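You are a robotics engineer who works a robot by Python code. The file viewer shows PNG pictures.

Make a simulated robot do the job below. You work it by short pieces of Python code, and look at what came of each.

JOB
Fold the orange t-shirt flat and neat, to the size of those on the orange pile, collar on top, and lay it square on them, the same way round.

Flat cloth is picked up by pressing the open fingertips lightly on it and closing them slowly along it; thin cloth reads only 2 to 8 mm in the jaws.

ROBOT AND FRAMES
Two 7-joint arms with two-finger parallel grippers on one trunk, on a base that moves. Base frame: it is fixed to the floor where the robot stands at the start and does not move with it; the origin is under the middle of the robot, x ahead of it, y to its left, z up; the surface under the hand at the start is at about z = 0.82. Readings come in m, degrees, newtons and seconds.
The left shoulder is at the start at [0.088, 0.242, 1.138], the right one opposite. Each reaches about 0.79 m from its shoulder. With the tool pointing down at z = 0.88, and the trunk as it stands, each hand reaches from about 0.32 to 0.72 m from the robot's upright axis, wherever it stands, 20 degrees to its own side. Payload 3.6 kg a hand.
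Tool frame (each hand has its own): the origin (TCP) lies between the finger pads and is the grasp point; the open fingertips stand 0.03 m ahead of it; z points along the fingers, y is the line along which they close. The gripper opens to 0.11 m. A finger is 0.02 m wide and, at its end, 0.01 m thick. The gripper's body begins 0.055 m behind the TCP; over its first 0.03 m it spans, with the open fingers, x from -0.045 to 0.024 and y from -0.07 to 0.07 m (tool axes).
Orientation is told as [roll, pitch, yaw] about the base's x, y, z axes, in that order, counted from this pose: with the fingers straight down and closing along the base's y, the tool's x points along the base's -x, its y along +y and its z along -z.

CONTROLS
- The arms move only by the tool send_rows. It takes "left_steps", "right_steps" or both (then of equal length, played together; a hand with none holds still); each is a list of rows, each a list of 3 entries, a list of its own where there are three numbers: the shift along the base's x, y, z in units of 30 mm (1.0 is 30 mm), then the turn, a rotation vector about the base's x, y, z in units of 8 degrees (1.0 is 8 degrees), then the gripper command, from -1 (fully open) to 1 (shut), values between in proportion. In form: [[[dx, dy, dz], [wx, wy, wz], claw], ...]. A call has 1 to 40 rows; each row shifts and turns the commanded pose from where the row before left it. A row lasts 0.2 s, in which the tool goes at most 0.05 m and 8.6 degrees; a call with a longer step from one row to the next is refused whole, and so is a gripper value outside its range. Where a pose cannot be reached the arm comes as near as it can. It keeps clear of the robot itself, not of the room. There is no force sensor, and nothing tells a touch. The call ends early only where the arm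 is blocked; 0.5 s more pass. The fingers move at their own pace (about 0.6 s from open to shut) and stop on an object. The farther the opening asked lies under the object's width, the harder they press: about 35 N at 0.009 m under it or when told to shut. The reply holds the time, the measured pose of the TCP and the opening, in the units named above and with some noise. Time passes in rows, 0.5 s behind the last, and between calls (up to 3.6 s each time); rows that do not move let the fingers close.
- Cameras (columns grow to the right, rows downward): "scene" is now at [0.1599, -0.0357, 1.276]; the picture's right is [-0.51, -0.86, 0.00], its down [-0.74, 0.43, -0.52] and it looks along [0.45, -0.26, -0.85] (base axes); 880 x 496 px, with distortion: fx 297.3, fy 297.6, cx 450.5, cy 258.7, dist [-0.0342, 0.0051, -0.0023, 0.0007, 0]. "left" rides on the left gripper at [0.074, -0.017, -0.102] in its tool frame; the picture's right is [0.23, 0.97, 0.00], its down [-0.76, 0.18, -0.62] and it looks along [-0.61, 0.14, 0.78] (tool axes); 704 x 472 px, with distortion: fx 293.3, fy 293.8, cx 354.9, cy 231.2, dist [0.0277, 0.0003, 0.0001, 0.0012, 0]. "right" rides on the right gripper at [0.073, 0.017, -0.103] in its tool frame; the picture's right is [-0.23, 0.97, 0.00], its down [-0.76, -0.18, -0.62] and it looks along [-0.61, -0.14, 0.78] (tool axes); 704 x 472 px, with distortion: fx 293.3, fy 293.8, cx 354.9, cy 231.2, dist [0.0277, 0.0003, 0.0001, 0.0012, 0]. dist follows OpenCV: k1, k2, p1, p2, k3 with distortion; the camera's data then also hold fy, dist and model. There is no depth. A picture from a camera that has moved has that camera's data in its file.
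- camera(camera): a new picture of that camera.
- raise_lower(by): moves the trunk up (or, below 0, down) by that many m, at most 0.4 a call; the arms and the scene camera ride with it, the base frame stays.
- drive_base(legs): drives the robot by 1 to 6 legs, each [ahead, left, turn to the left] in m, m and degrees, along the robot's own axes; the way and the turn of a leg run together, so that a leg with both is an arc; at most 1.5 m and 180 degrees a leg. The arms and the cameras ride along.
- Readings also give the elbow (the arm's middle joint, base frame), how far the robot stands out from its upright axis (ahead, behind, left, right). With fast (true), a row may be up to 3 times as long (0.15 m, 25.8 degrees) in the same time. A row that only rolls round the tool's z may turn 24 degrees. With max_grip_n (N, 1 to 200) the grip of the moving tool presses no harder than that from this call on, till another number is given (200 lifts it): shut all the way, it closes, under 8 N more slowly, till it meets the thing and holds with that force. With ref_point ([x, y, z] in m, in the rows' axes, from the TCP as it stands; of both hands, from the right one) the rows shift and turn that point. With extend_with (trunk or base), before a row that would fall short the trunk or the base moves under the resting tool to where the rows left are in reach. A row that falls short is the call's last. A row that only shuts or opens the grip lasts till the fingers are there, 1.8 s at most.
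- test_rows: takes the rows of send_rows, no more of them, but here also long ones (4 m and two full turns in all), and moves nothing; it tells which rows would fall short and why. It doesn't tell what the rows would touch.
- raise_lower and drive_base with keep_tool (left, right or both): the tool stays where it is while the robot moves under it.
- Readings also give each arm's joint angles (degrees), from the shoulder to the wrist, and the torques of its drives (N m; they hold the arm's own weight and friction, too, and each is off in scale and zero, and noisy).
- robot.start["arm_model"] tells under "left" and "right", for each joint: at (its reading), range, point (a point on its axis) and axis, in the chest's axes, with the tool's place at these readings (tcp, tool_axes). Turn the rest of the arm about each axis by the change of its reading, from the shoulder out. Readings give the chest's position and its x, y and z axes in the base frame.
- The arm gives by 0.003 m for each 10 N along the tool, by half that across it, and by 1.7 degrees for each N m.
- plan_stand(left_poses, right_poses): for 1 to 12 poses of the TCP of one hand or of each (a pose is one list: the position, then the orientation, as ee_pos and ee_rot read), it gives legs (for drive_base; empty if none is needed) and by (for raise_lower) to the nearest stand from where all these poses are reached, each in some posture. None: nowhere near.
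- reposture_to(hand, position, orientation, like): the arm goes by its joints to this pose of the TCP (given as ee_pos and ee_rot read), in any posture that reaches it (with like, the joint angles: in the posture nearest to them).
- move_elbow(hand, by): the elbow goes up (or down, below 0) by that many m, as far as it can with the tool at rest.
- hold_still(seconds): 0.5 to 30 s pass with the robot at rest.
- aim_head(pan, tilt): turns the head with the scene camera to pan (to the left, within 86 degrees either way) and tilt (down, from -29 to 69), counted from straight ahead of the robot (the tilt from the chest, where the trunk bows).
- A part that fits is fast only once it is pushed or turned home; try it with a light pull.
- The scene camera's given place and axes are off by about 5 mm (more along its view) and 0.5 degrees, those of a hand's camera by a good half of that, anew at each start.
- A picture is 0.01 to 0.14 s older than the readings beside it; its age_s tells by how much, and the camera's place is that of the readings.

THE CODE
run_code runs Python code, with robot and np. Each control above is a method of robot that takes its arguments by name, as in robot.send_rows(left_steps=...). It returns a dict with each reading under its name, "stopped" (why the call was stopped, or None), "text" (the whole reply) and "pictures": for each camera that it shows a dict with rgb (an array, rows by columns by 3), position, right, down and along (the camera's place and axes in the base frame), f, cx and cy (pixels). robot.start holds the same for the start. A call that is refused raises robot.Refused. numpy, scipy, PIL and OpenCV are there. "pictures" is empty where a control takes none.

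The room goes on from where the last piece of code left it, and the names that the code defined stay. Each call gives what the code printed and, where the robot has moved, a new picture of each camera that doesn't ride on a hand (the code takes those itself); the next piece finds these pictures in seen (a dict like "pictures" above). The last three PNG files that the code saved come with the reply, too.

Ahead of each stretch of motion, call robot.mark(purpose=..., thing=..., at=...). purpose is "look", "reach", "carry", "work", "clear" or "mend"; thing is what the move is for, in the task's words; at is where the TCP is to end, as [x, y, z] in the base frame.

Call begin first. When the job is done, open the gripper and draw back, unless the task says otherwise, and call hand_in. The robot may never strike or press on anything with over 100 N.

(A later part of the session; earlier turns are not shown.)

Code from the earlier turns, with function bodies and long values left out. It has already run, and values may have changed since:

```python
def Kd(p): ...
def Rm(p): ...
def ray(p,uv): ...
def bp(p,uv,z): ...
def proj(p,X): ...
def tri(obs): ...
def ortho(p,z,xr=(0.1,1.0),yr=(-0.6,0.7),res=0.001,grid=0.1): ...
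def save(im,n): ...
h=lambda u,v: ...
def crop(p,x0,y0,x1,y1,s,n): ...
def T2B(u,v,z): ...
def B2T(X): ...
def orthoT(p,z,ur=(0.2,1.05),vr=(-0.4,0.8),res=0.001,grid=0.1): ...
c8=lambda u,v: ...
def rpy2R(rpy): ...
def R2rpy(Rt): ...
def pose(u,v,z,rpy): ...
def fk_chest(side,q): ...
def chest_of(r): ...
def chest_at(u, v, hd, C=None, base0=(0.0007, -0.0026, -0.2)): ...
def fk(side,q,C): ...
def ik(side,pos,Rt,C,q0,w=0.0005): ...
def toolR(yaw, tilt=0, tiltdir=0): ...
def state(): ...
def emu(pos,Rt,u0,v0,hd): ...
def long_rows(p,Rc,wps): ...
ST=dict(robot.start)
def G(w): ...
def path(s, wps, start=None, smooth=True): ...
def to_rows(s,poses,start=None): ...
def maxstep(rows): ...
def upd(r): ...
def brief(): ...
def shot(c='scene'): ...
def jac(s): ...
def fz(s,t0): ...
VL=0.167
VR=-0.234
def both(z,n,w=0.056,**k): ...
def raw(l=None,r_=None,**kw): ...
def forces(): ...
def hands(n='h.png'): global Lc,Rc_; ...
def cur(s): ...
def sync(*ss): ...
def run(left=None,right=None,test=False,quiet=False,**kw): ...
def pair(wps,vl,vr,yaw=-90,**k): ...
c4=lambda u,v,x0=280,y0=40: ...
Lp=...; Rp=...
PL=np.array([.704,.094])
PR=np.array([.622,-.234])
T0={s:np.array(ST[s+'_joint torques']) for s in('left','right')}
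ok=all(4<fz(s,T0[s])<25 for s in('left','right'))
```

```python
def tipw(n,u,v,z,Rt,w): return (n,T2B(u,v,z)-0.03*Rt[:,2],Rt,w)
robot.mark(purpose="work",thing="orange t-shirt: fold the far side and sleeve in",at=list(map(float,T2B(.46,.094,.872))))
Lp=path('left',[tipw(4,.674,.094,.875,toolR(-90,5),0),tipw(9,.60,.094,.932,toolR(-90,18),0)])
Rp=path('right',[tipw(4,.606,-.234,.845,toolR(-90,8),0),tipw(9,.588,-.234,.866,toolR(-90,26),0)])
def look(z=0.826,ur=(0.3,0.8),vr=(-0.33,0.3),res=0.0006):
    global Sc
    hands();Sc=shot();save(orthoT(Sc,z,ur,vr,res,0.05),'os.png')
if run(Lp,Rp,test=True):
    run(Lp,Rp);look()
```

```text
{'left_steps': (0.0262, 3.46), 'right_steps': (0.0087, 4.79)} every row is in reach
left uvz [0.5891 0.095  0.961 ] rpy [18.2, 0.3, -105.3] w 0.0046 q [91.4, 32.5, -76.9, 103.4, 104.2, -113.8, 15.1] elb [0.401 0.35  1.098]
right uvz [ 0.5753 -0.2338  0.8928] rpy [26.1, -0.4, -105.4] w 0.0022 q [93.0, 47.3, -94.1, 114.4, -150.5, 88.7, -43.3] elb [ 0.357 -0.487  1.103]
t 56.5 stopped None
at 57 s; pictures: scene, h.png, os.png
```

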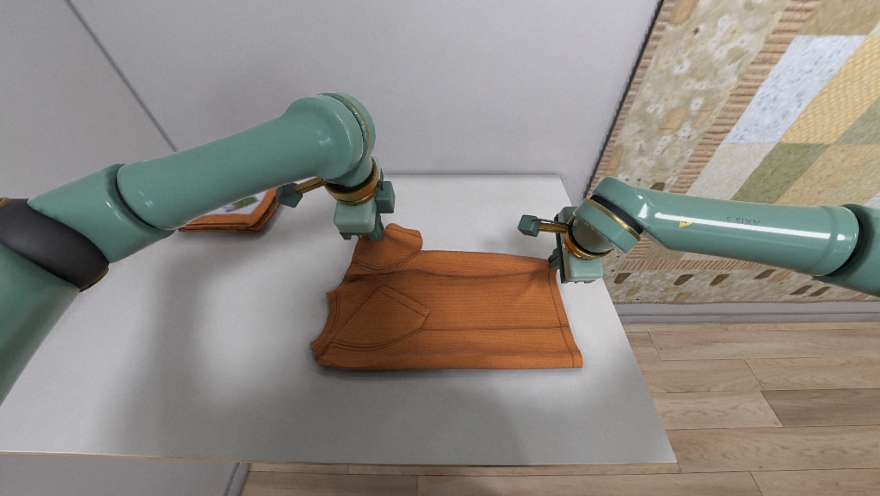

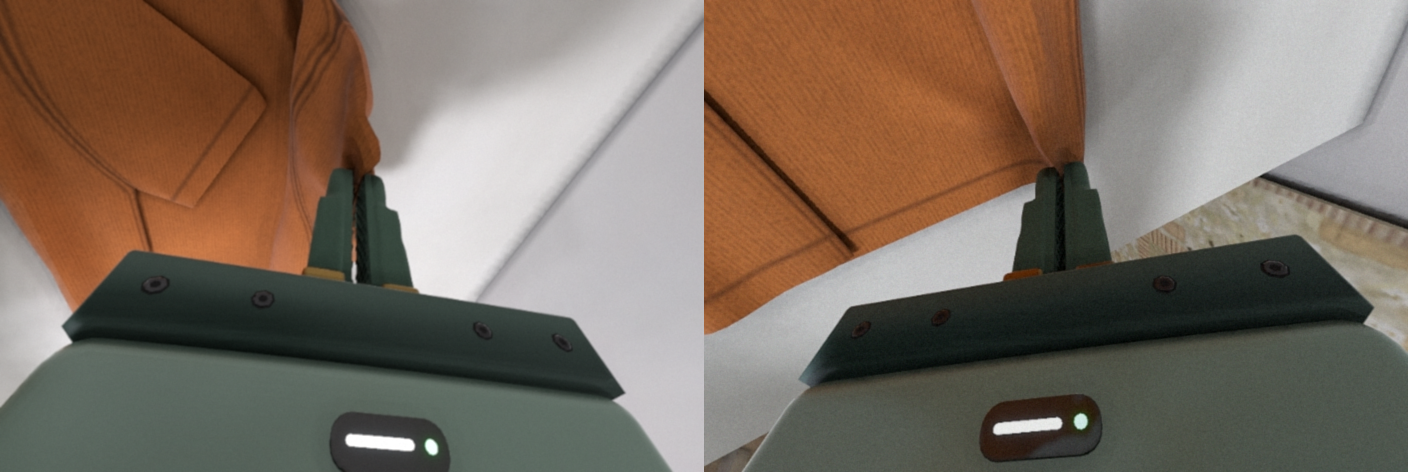

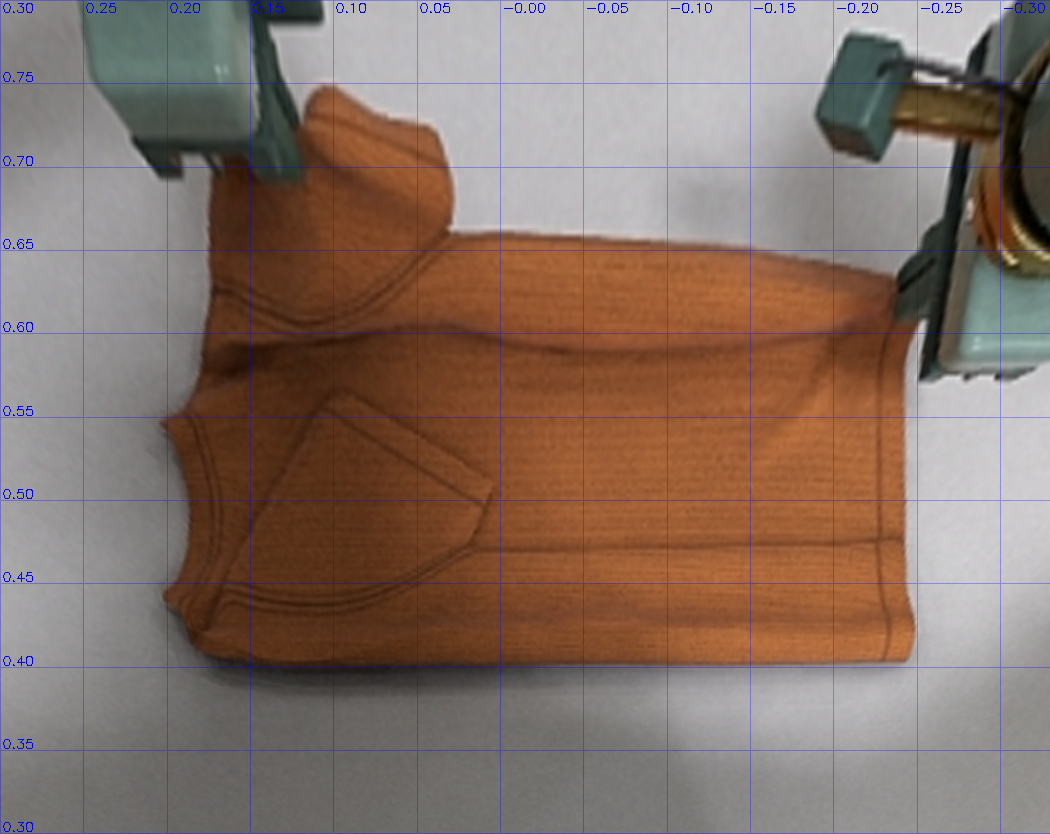

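```python
Lp=path('left',[tipw(4,.535,.094,.905,toolR(-90,27),0),tipw(9,.478,.094,.856,toolR(-90,36),0)])
Rp=path('right',[tipw(4,.562,-.234,.864,toolR(-90,36),0),tipw(9,.542,-.234,.848,toolR(-90,46),0)])
if run(Lp,Rp,test=True):
    run(Lp,Rp);look(0.83)
```

```text
{'left_steps': (0.0248, 2.97), 'right_steps': (0.0102, 3.3)} right hand would fall short: row 6, 7, 8 (row 6: joint 3, 5 at its end (1 is at the shoulder); short by 0.008 m and 2.0 degrees; another posture of the arm reaches the last pose; with extend_with the robot looks for a place from which the rows are in reach)
at 57 s; pictures: scene
```

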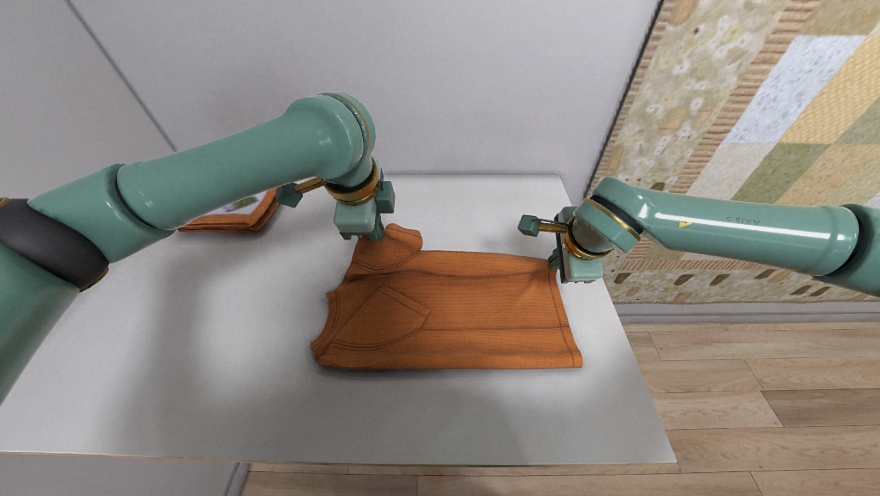

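```python
for tl in(40,36,32,28):
    Rp=path('right',[tipw(4,.562,-.234,.864,toolR(-90,(26+tl)/2),0),tipw(9,.542,-.234,.848,toolR(-90,tl),0),tipw(14,.50,-.234,.85,toolR(-90,tl),0)])
    print(tl,end=' ');run(None,Rp,test=True)
for tl in(36,30,25):
    Lp=path('left',[tipw(4,.535,.094,.905,toolR(-90,27),0),tipw(9,.478,.094,.856,toolR(-90,tl),0),tipw(14,.435,.094,.86,toolR(-90,tl-8),0)])
    print(tl,end=' ');run(Lp,None,test=True)
```

```text
40 {'right_steps': (0.011, 2.31)} right hand would fall short: row 8, 9, 11, 13 (row 8: joint 3, 5 at its end (1 is at the shoulder); short by 0.005 m and 1.0 degrees; another posture of the arm reaches the last pose; with extend_with the robot looks for a place from which the rows are in reach)
36 {'right_steps': (0.0111, 1.65)} right hand would fall short: row 12 (row 12: joint 3, 5 at its end (1 is at the shoulder); short by 0.013 m and 1.0 degrees; another posture of the arm reaches the last pose; with extend_with the robot looks for a place from which the rows are in reach)
32 {'right_steps': (0.0111, 0.99)} every row is in reach
28 {'right_steps': (0.0111, 0.33)} every row is in reach
36 {'left_steps': (0.0248, 2.97)} every row is in reach
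30 {'left_steps': (0.0248, 2.97)} every row is in reach
25 {'left_steps': (0.0248, 2.97)} every row is in reach
at 57 s; pictures: scene
```

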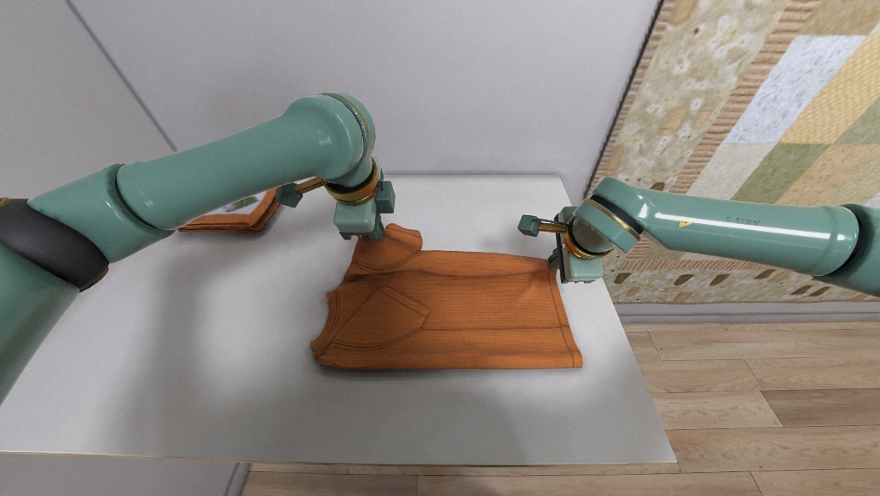

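```python
Lp=path('left',[tipw(4,.535,.094,.905,toolR(-90,27),0),tipw(9,.478,.094,.856,toolR(-90,36),0)])
Rp=path('right',[tipw(4,.560,-.234,.862,toolR(-90,30),0),tipw(9,.540,-.234,.846,toolR(-90,32),0)])
if run(Lp,Rp,test=True):
    run(Lp,Rp);look(0.83)
```

```text
{'left_steps': (0.0248, 2.97), 'right_steps': (0.0101, 1.32)} every row is in reach
left uvz [0.4598 0.094  0.8813] rpy [35.8, -0.1, -105.2] w 0.0046 q [78.0, 39.6, -91.7, 138.5, 71.1, -119.9, 46.6] elb [0.364 0.383 1.035]
right uvz [ 0.5244 -0.2346  0.8711] rpy [32.0, -0.2, -105.3] w 0.0022 q [96.6, 50.8, -107.2, 127.8, -163.4, 85.9, -26.3] elb [ 0.345 -0.502  1.112]
t 58.9 stopped None
at 59 s; pictures: scene, h.png, os.png
```

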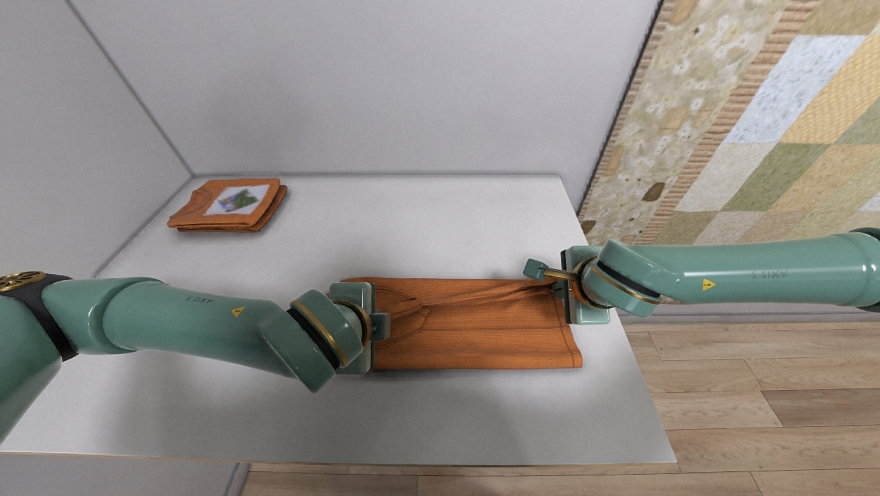

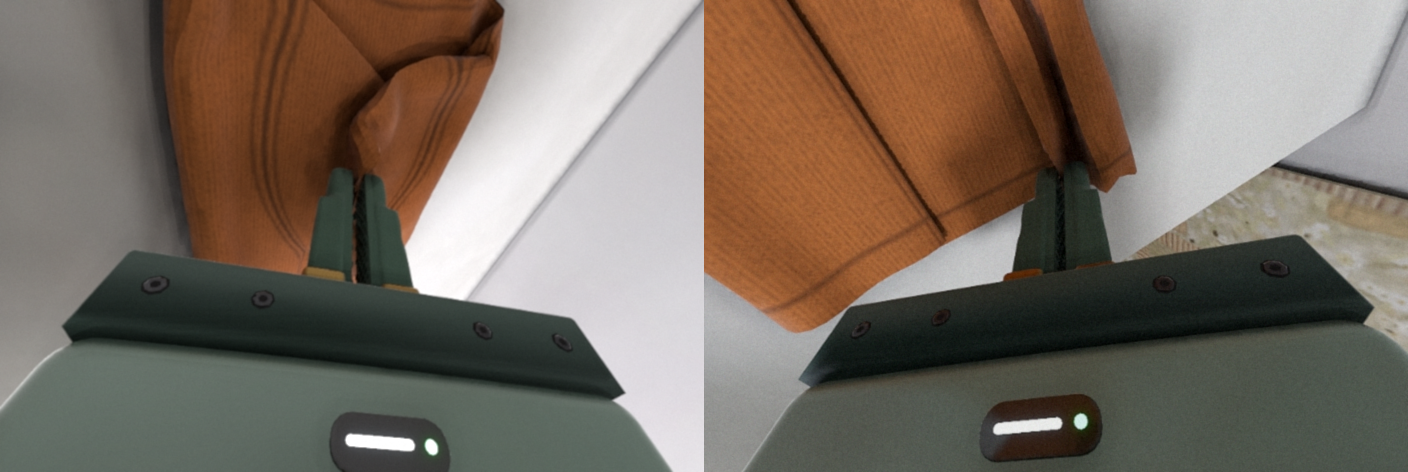

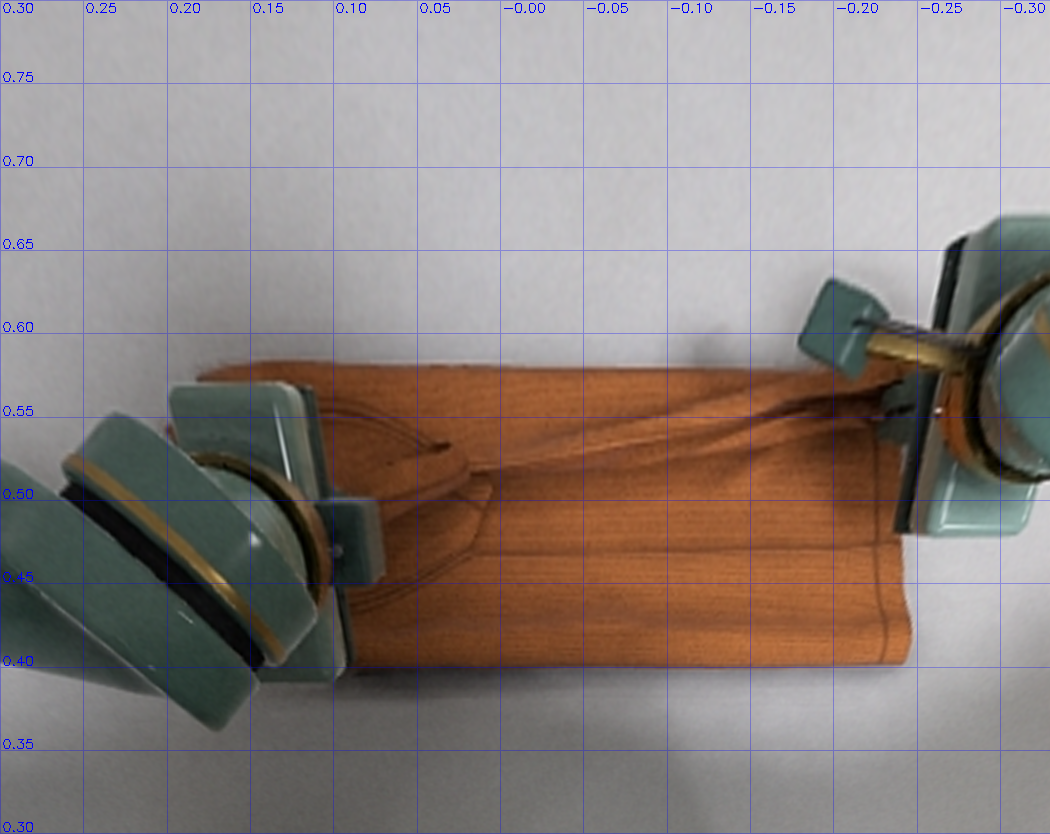

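```python
crop(Sc,330,255,600,385,6,'c0.png');crop(Rc_,230,0,480,240,5,'c1.png');crop(Lc,270,0,540,280,4,'c2.png')
```

```text
at 59 s; pictures: c0.png, c1.png, c2.png
```

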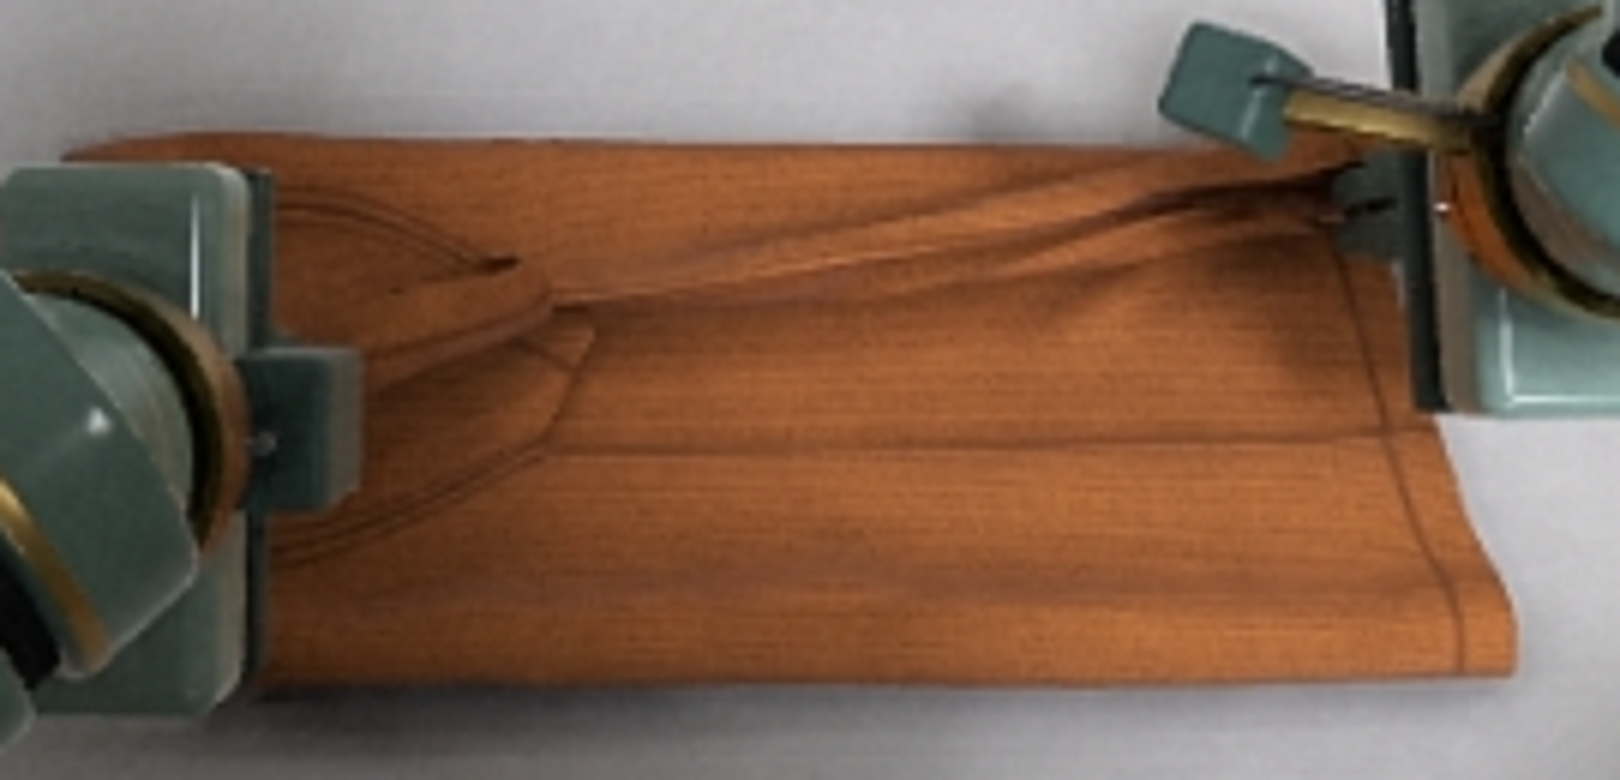

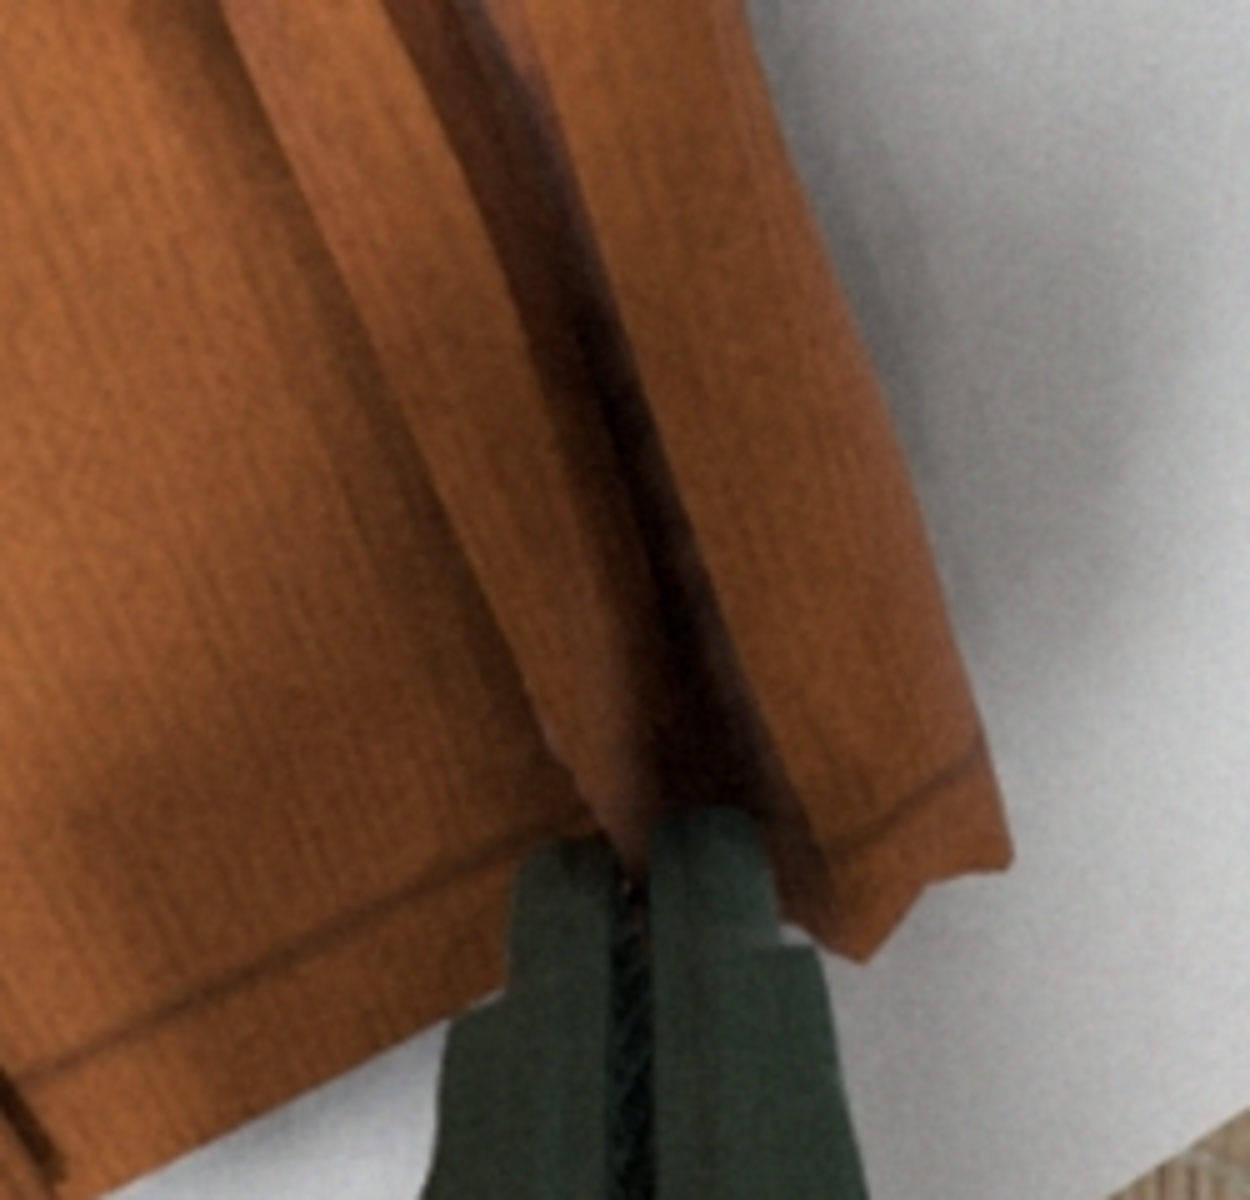

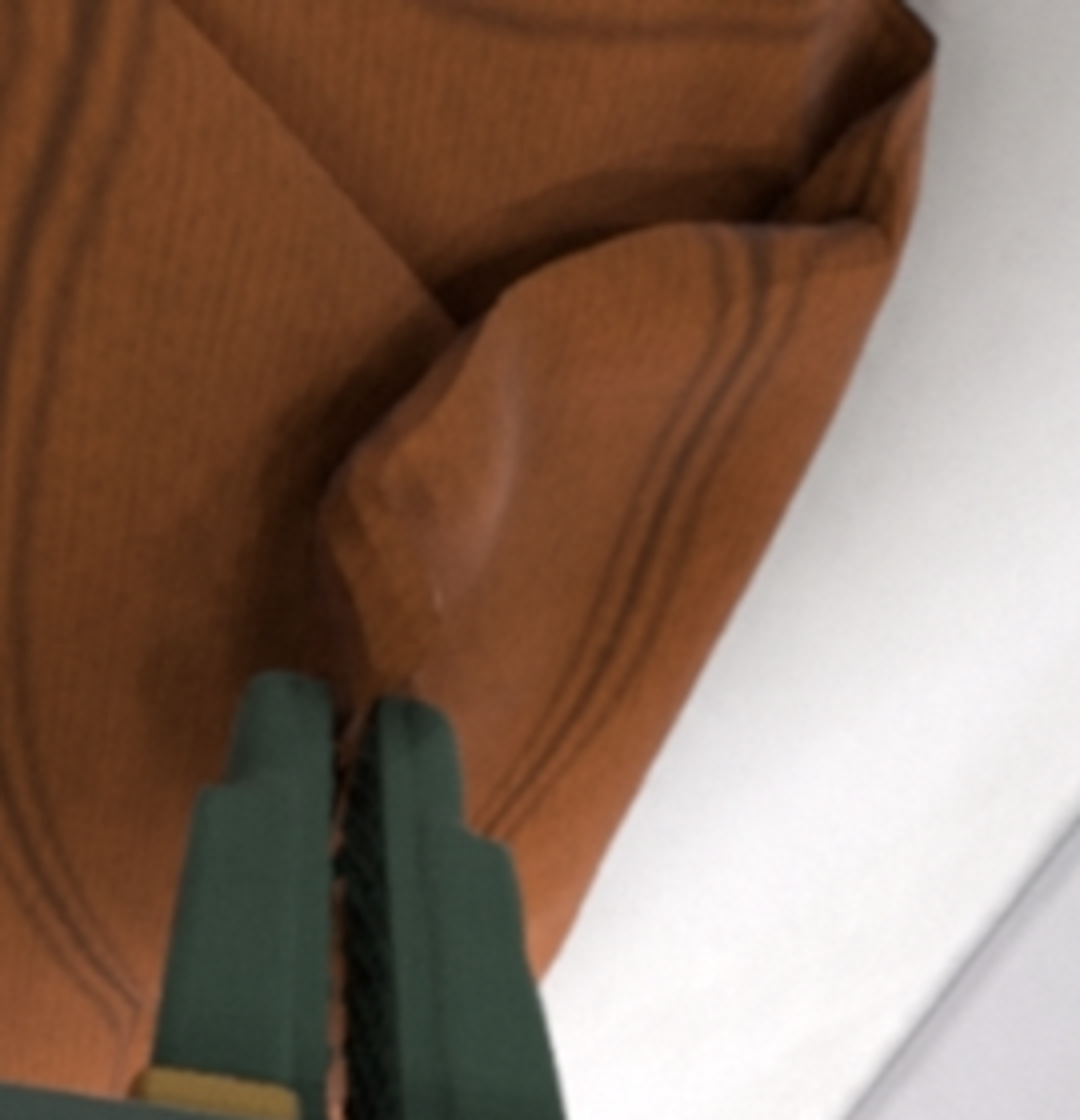

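```python
robot.mark(purpose="clear",thing="orange t-shirt: hem corner",at=list(map(float,T2B(.53,-.22,.91))))
Rp=path('right',[tipw(2,.534,-.234,.846,toolR(-90,31),0.0),tipw(4,.528,-.234,.848,toolR(-90,30),0.014),tipw(9,.525,-.225,.885,toolR(-90,10),0.014)])
if run(None,Rp,test=True):
    run(None,Rp);look(0.83);crop(Sc,330,255,600,385,6,'c0.png')
```

```text
{'right_steps': (0.012, 5.98)} every row is in reach
left uvz [0.4596 0.0939 0.8812] rpy [36.2, 0.0, -105.3] w 0.0046 q [77.8, 39.6, -91.8, 138.5, 70.6, -120.0, 46.6] elb [0.364 0.383 1.035]
right uvz [ 0.5198 -0.2249  0.915 ] rpy [10.2, -0.2, -105.4] w 0.0144 q [104.5, 46.3, -100.9, 116.8, -129.7, 93.6, -45.9] elb [ 0.362 -0.483  1.146]
t 61.6 stopped None
at 62 s; pictures: scene, h.png, os.png, c0.png
```

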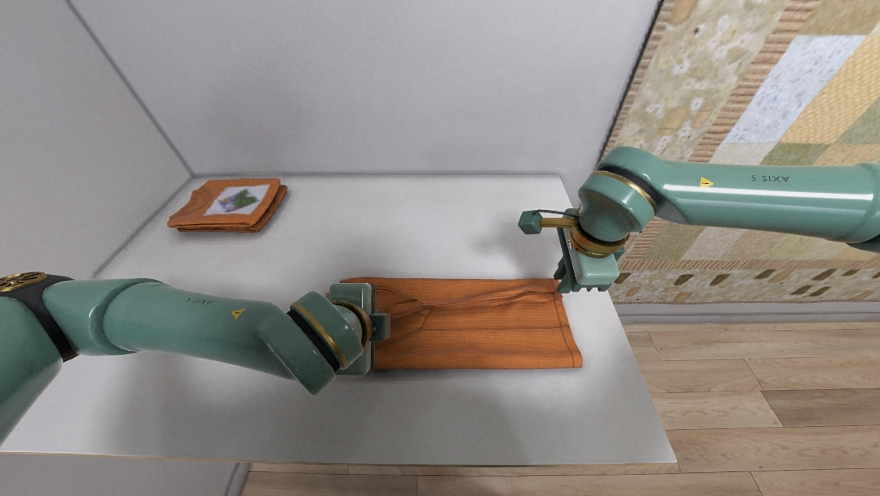

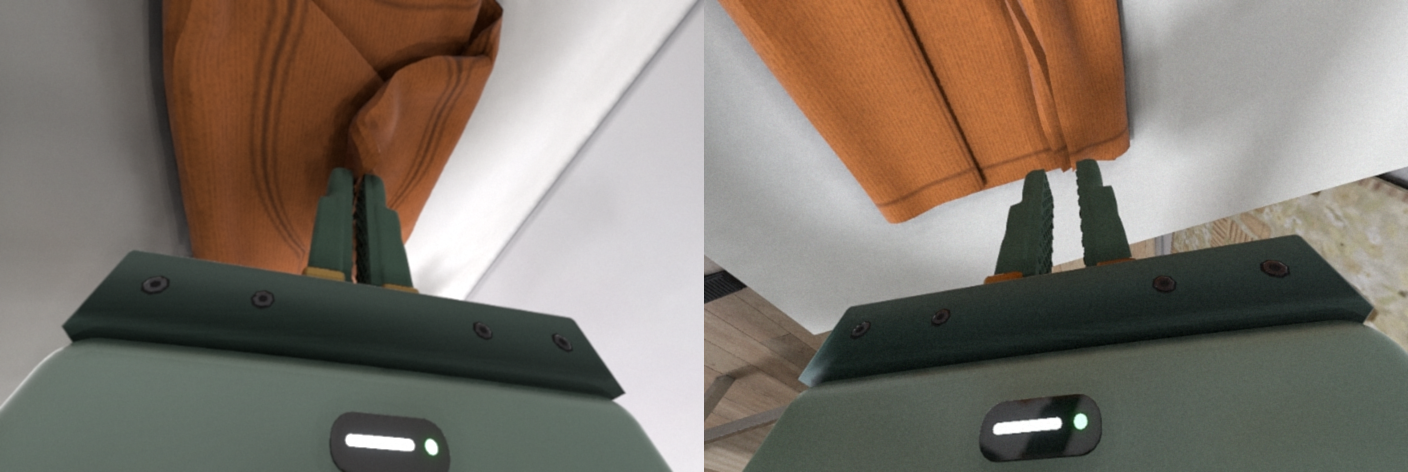

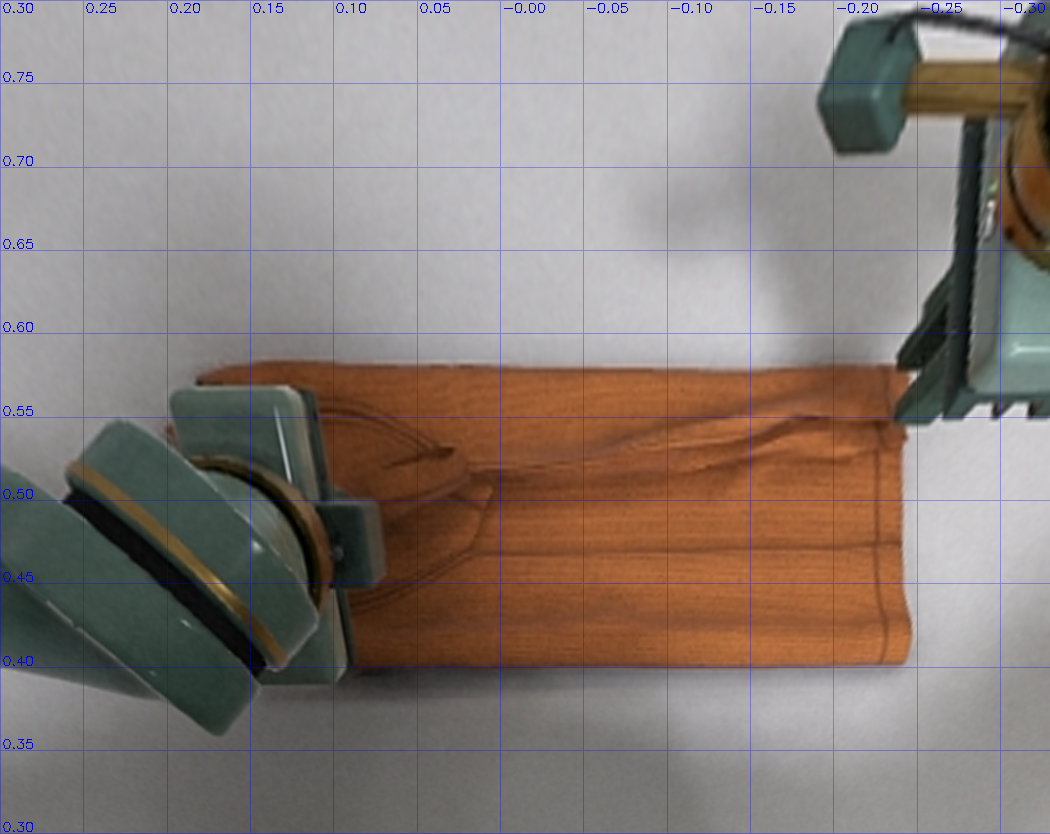

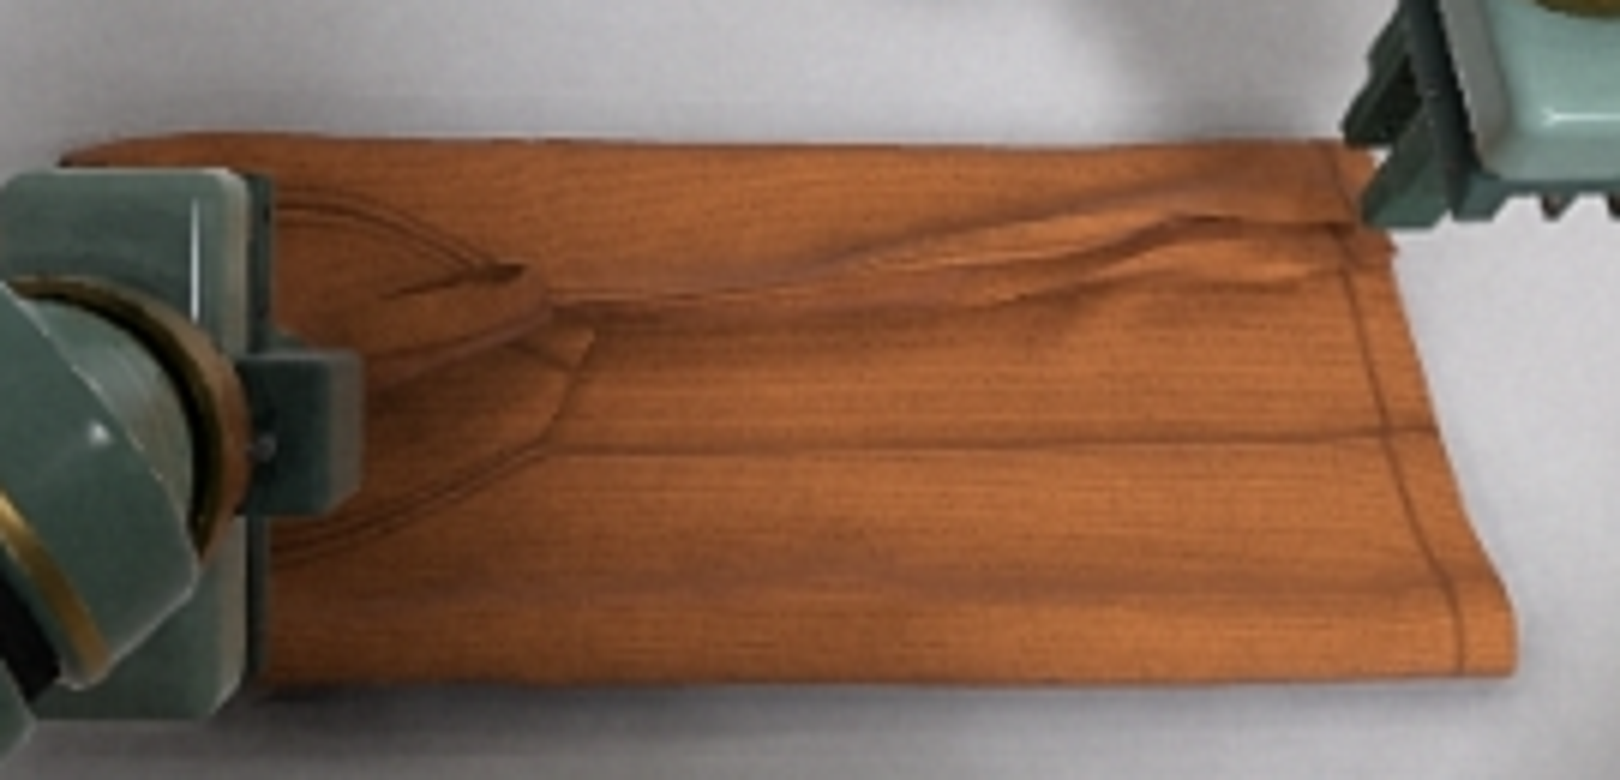

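```python
crop(Rc_,230,0,460,200,6,'c1.png')
save(orthoT(Rc_,0.833,(0.38,0.62),(-0.28,-0.04),0.00025,0.02),'c2.png')
```

```text
at 62 s; pictures: c1.png, c2.png
```

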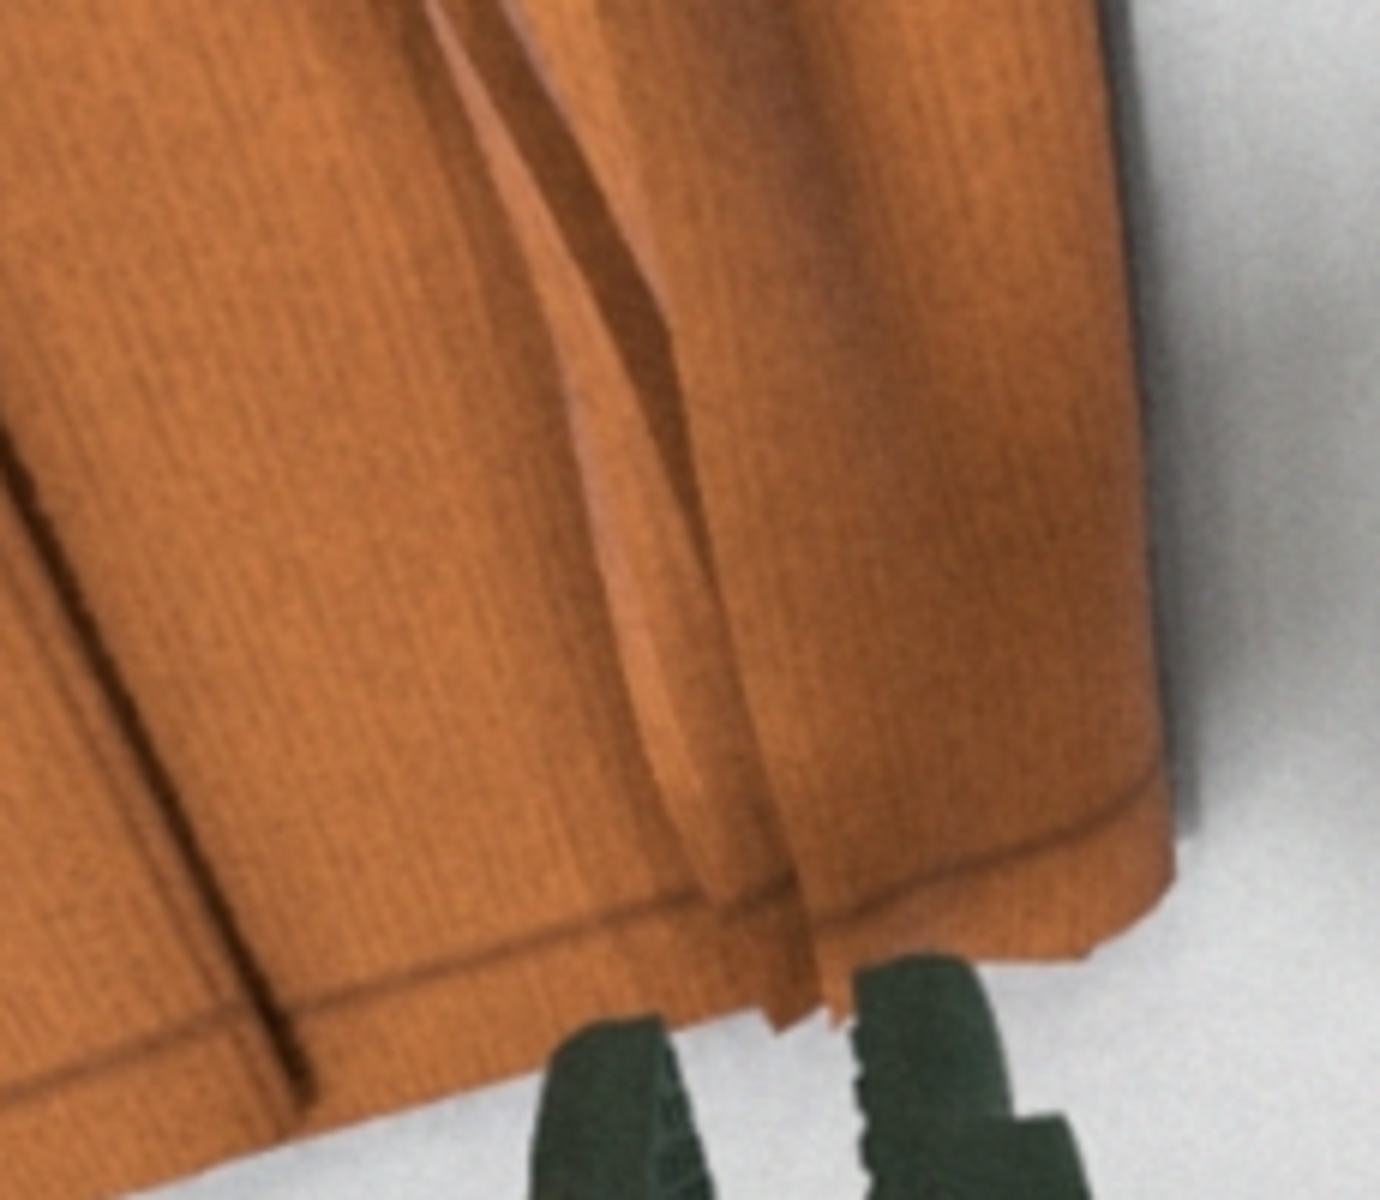

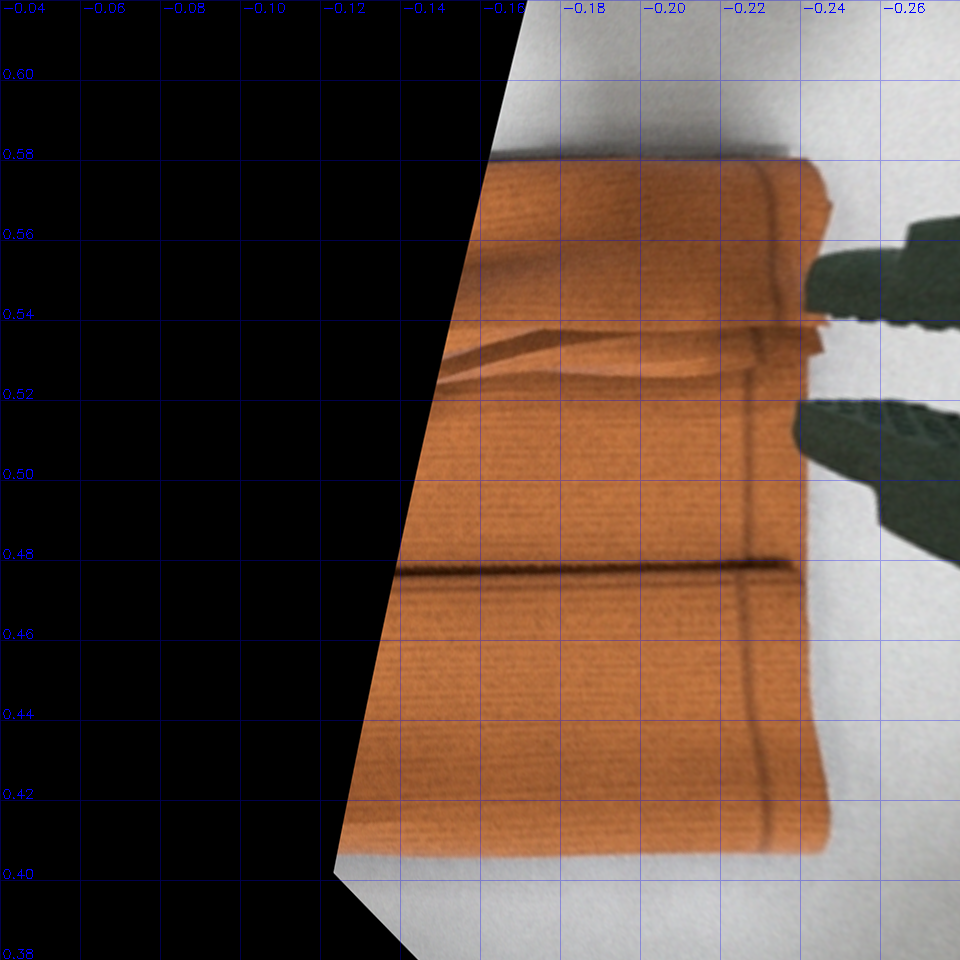

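```python
robot.mark(purpose="clear",thing="orange t-shirt: sleeve",at=list(map(float,T2B(.42,.094,.93))))
Lp=path('left',[tipw(2,.472,.094,.853,toolR(-90,36),0.0),tipw(4,.462,.094,.853,toolR(-90,33),0.016),tipw(7,.44,.094,.868,toolR(-90,22),0.02),tipw(10,.43,.094,.91,toolR(-90,10),0.03)])
if run(Lp,None,test=True):
    run(Lp,None);look(0.83);crop(Sc,300,255,600,385,5,'c0.png')
```

```text
{'left_steps': (0.0192, 4.89)} every row is in reach
left uvz [0.4236 0.0942 0.9405] rpy [9.9, -0.1, -105.4] w 0.0301 q [93.1, 39.6, -84.0, 134.4, 115.9, -117.5, 42.9] elb [0.383 0.383 1.105]
right uvz [ 0.5198 -0.2249  0.9145] rpy [10.2, -0.2, -105.4] w 0.0144 q [104.4, 46.3, -100.9, 116.8, -129.7, 93.6, -45.8] elb [ 0.362 -0.483  1.146]
t 64.1 stopped None
at 64 s; pictures: scene, h.png, os.png, c0.png
```

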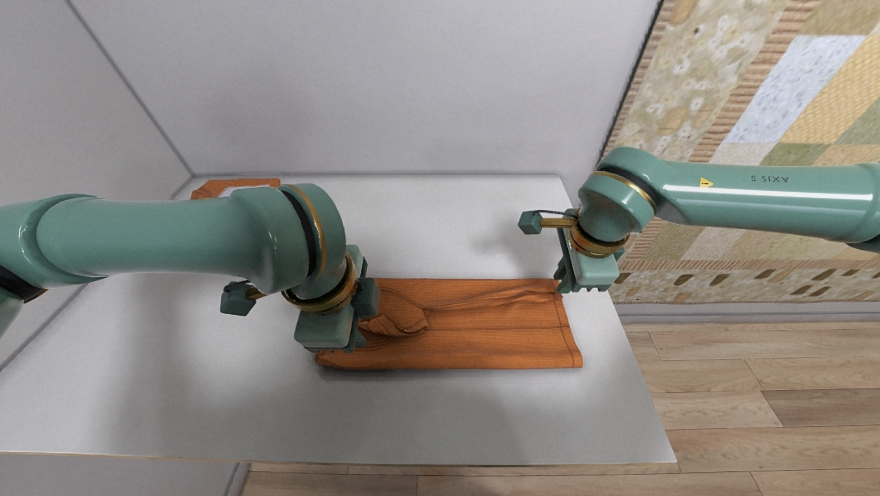

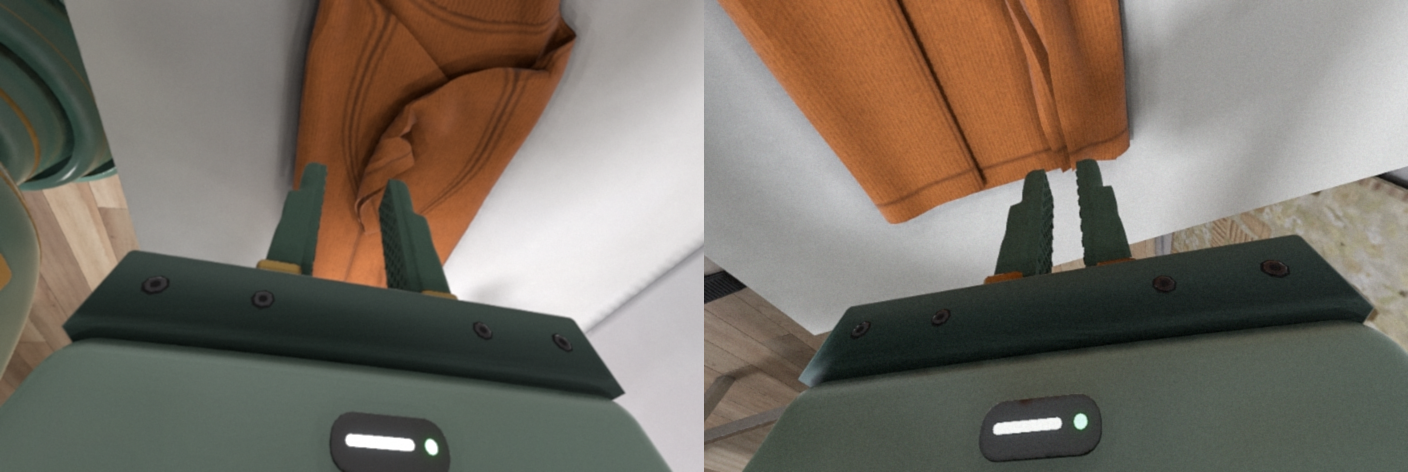

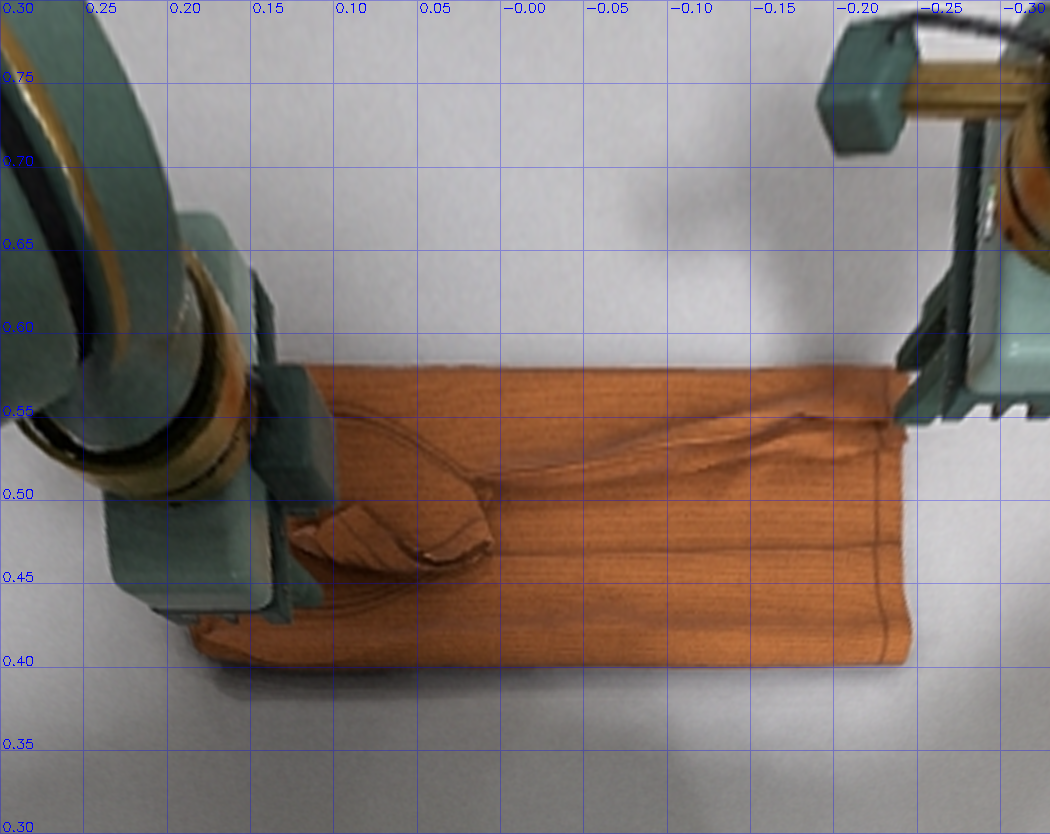

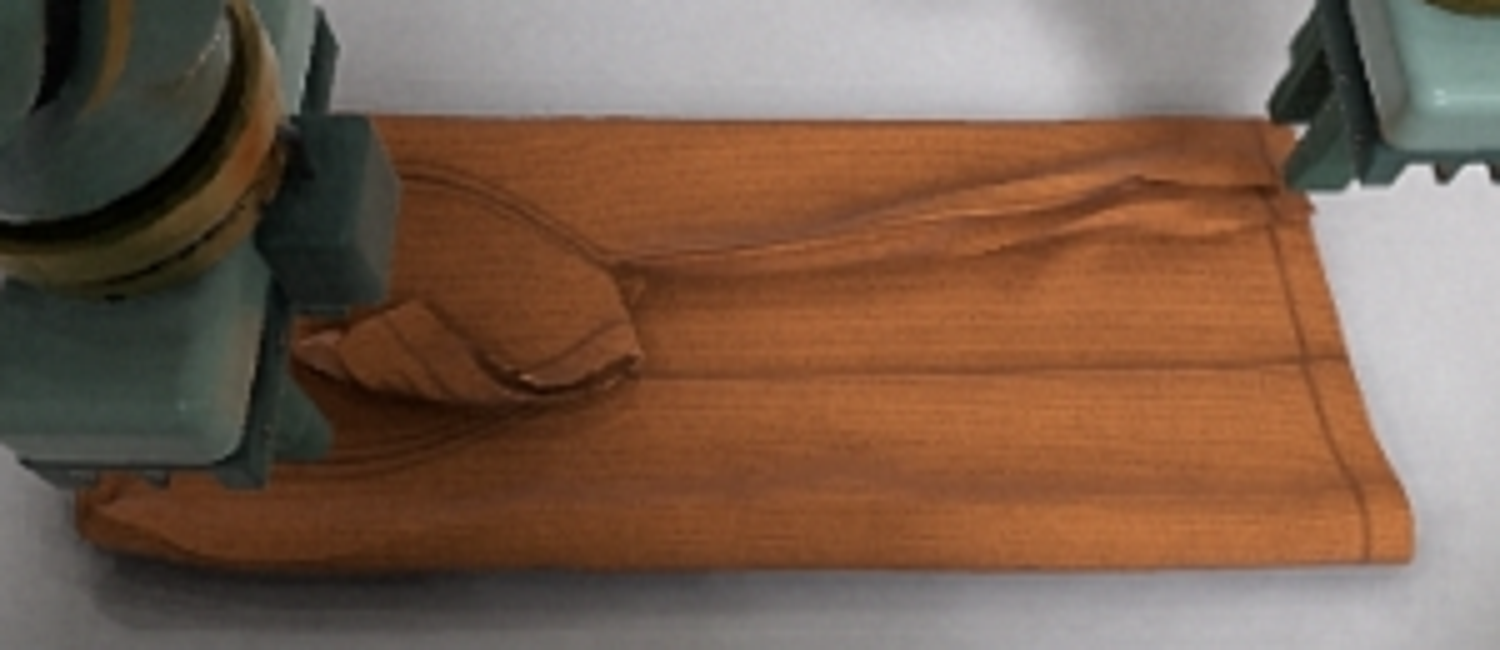

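```python
crop(Lc,290,0,590,260,4,'c1.png');crop(Sc,345,285,445,350,12,'c0.png')
```

```text
at 64 s; pictures: c1.png, c0.png
```

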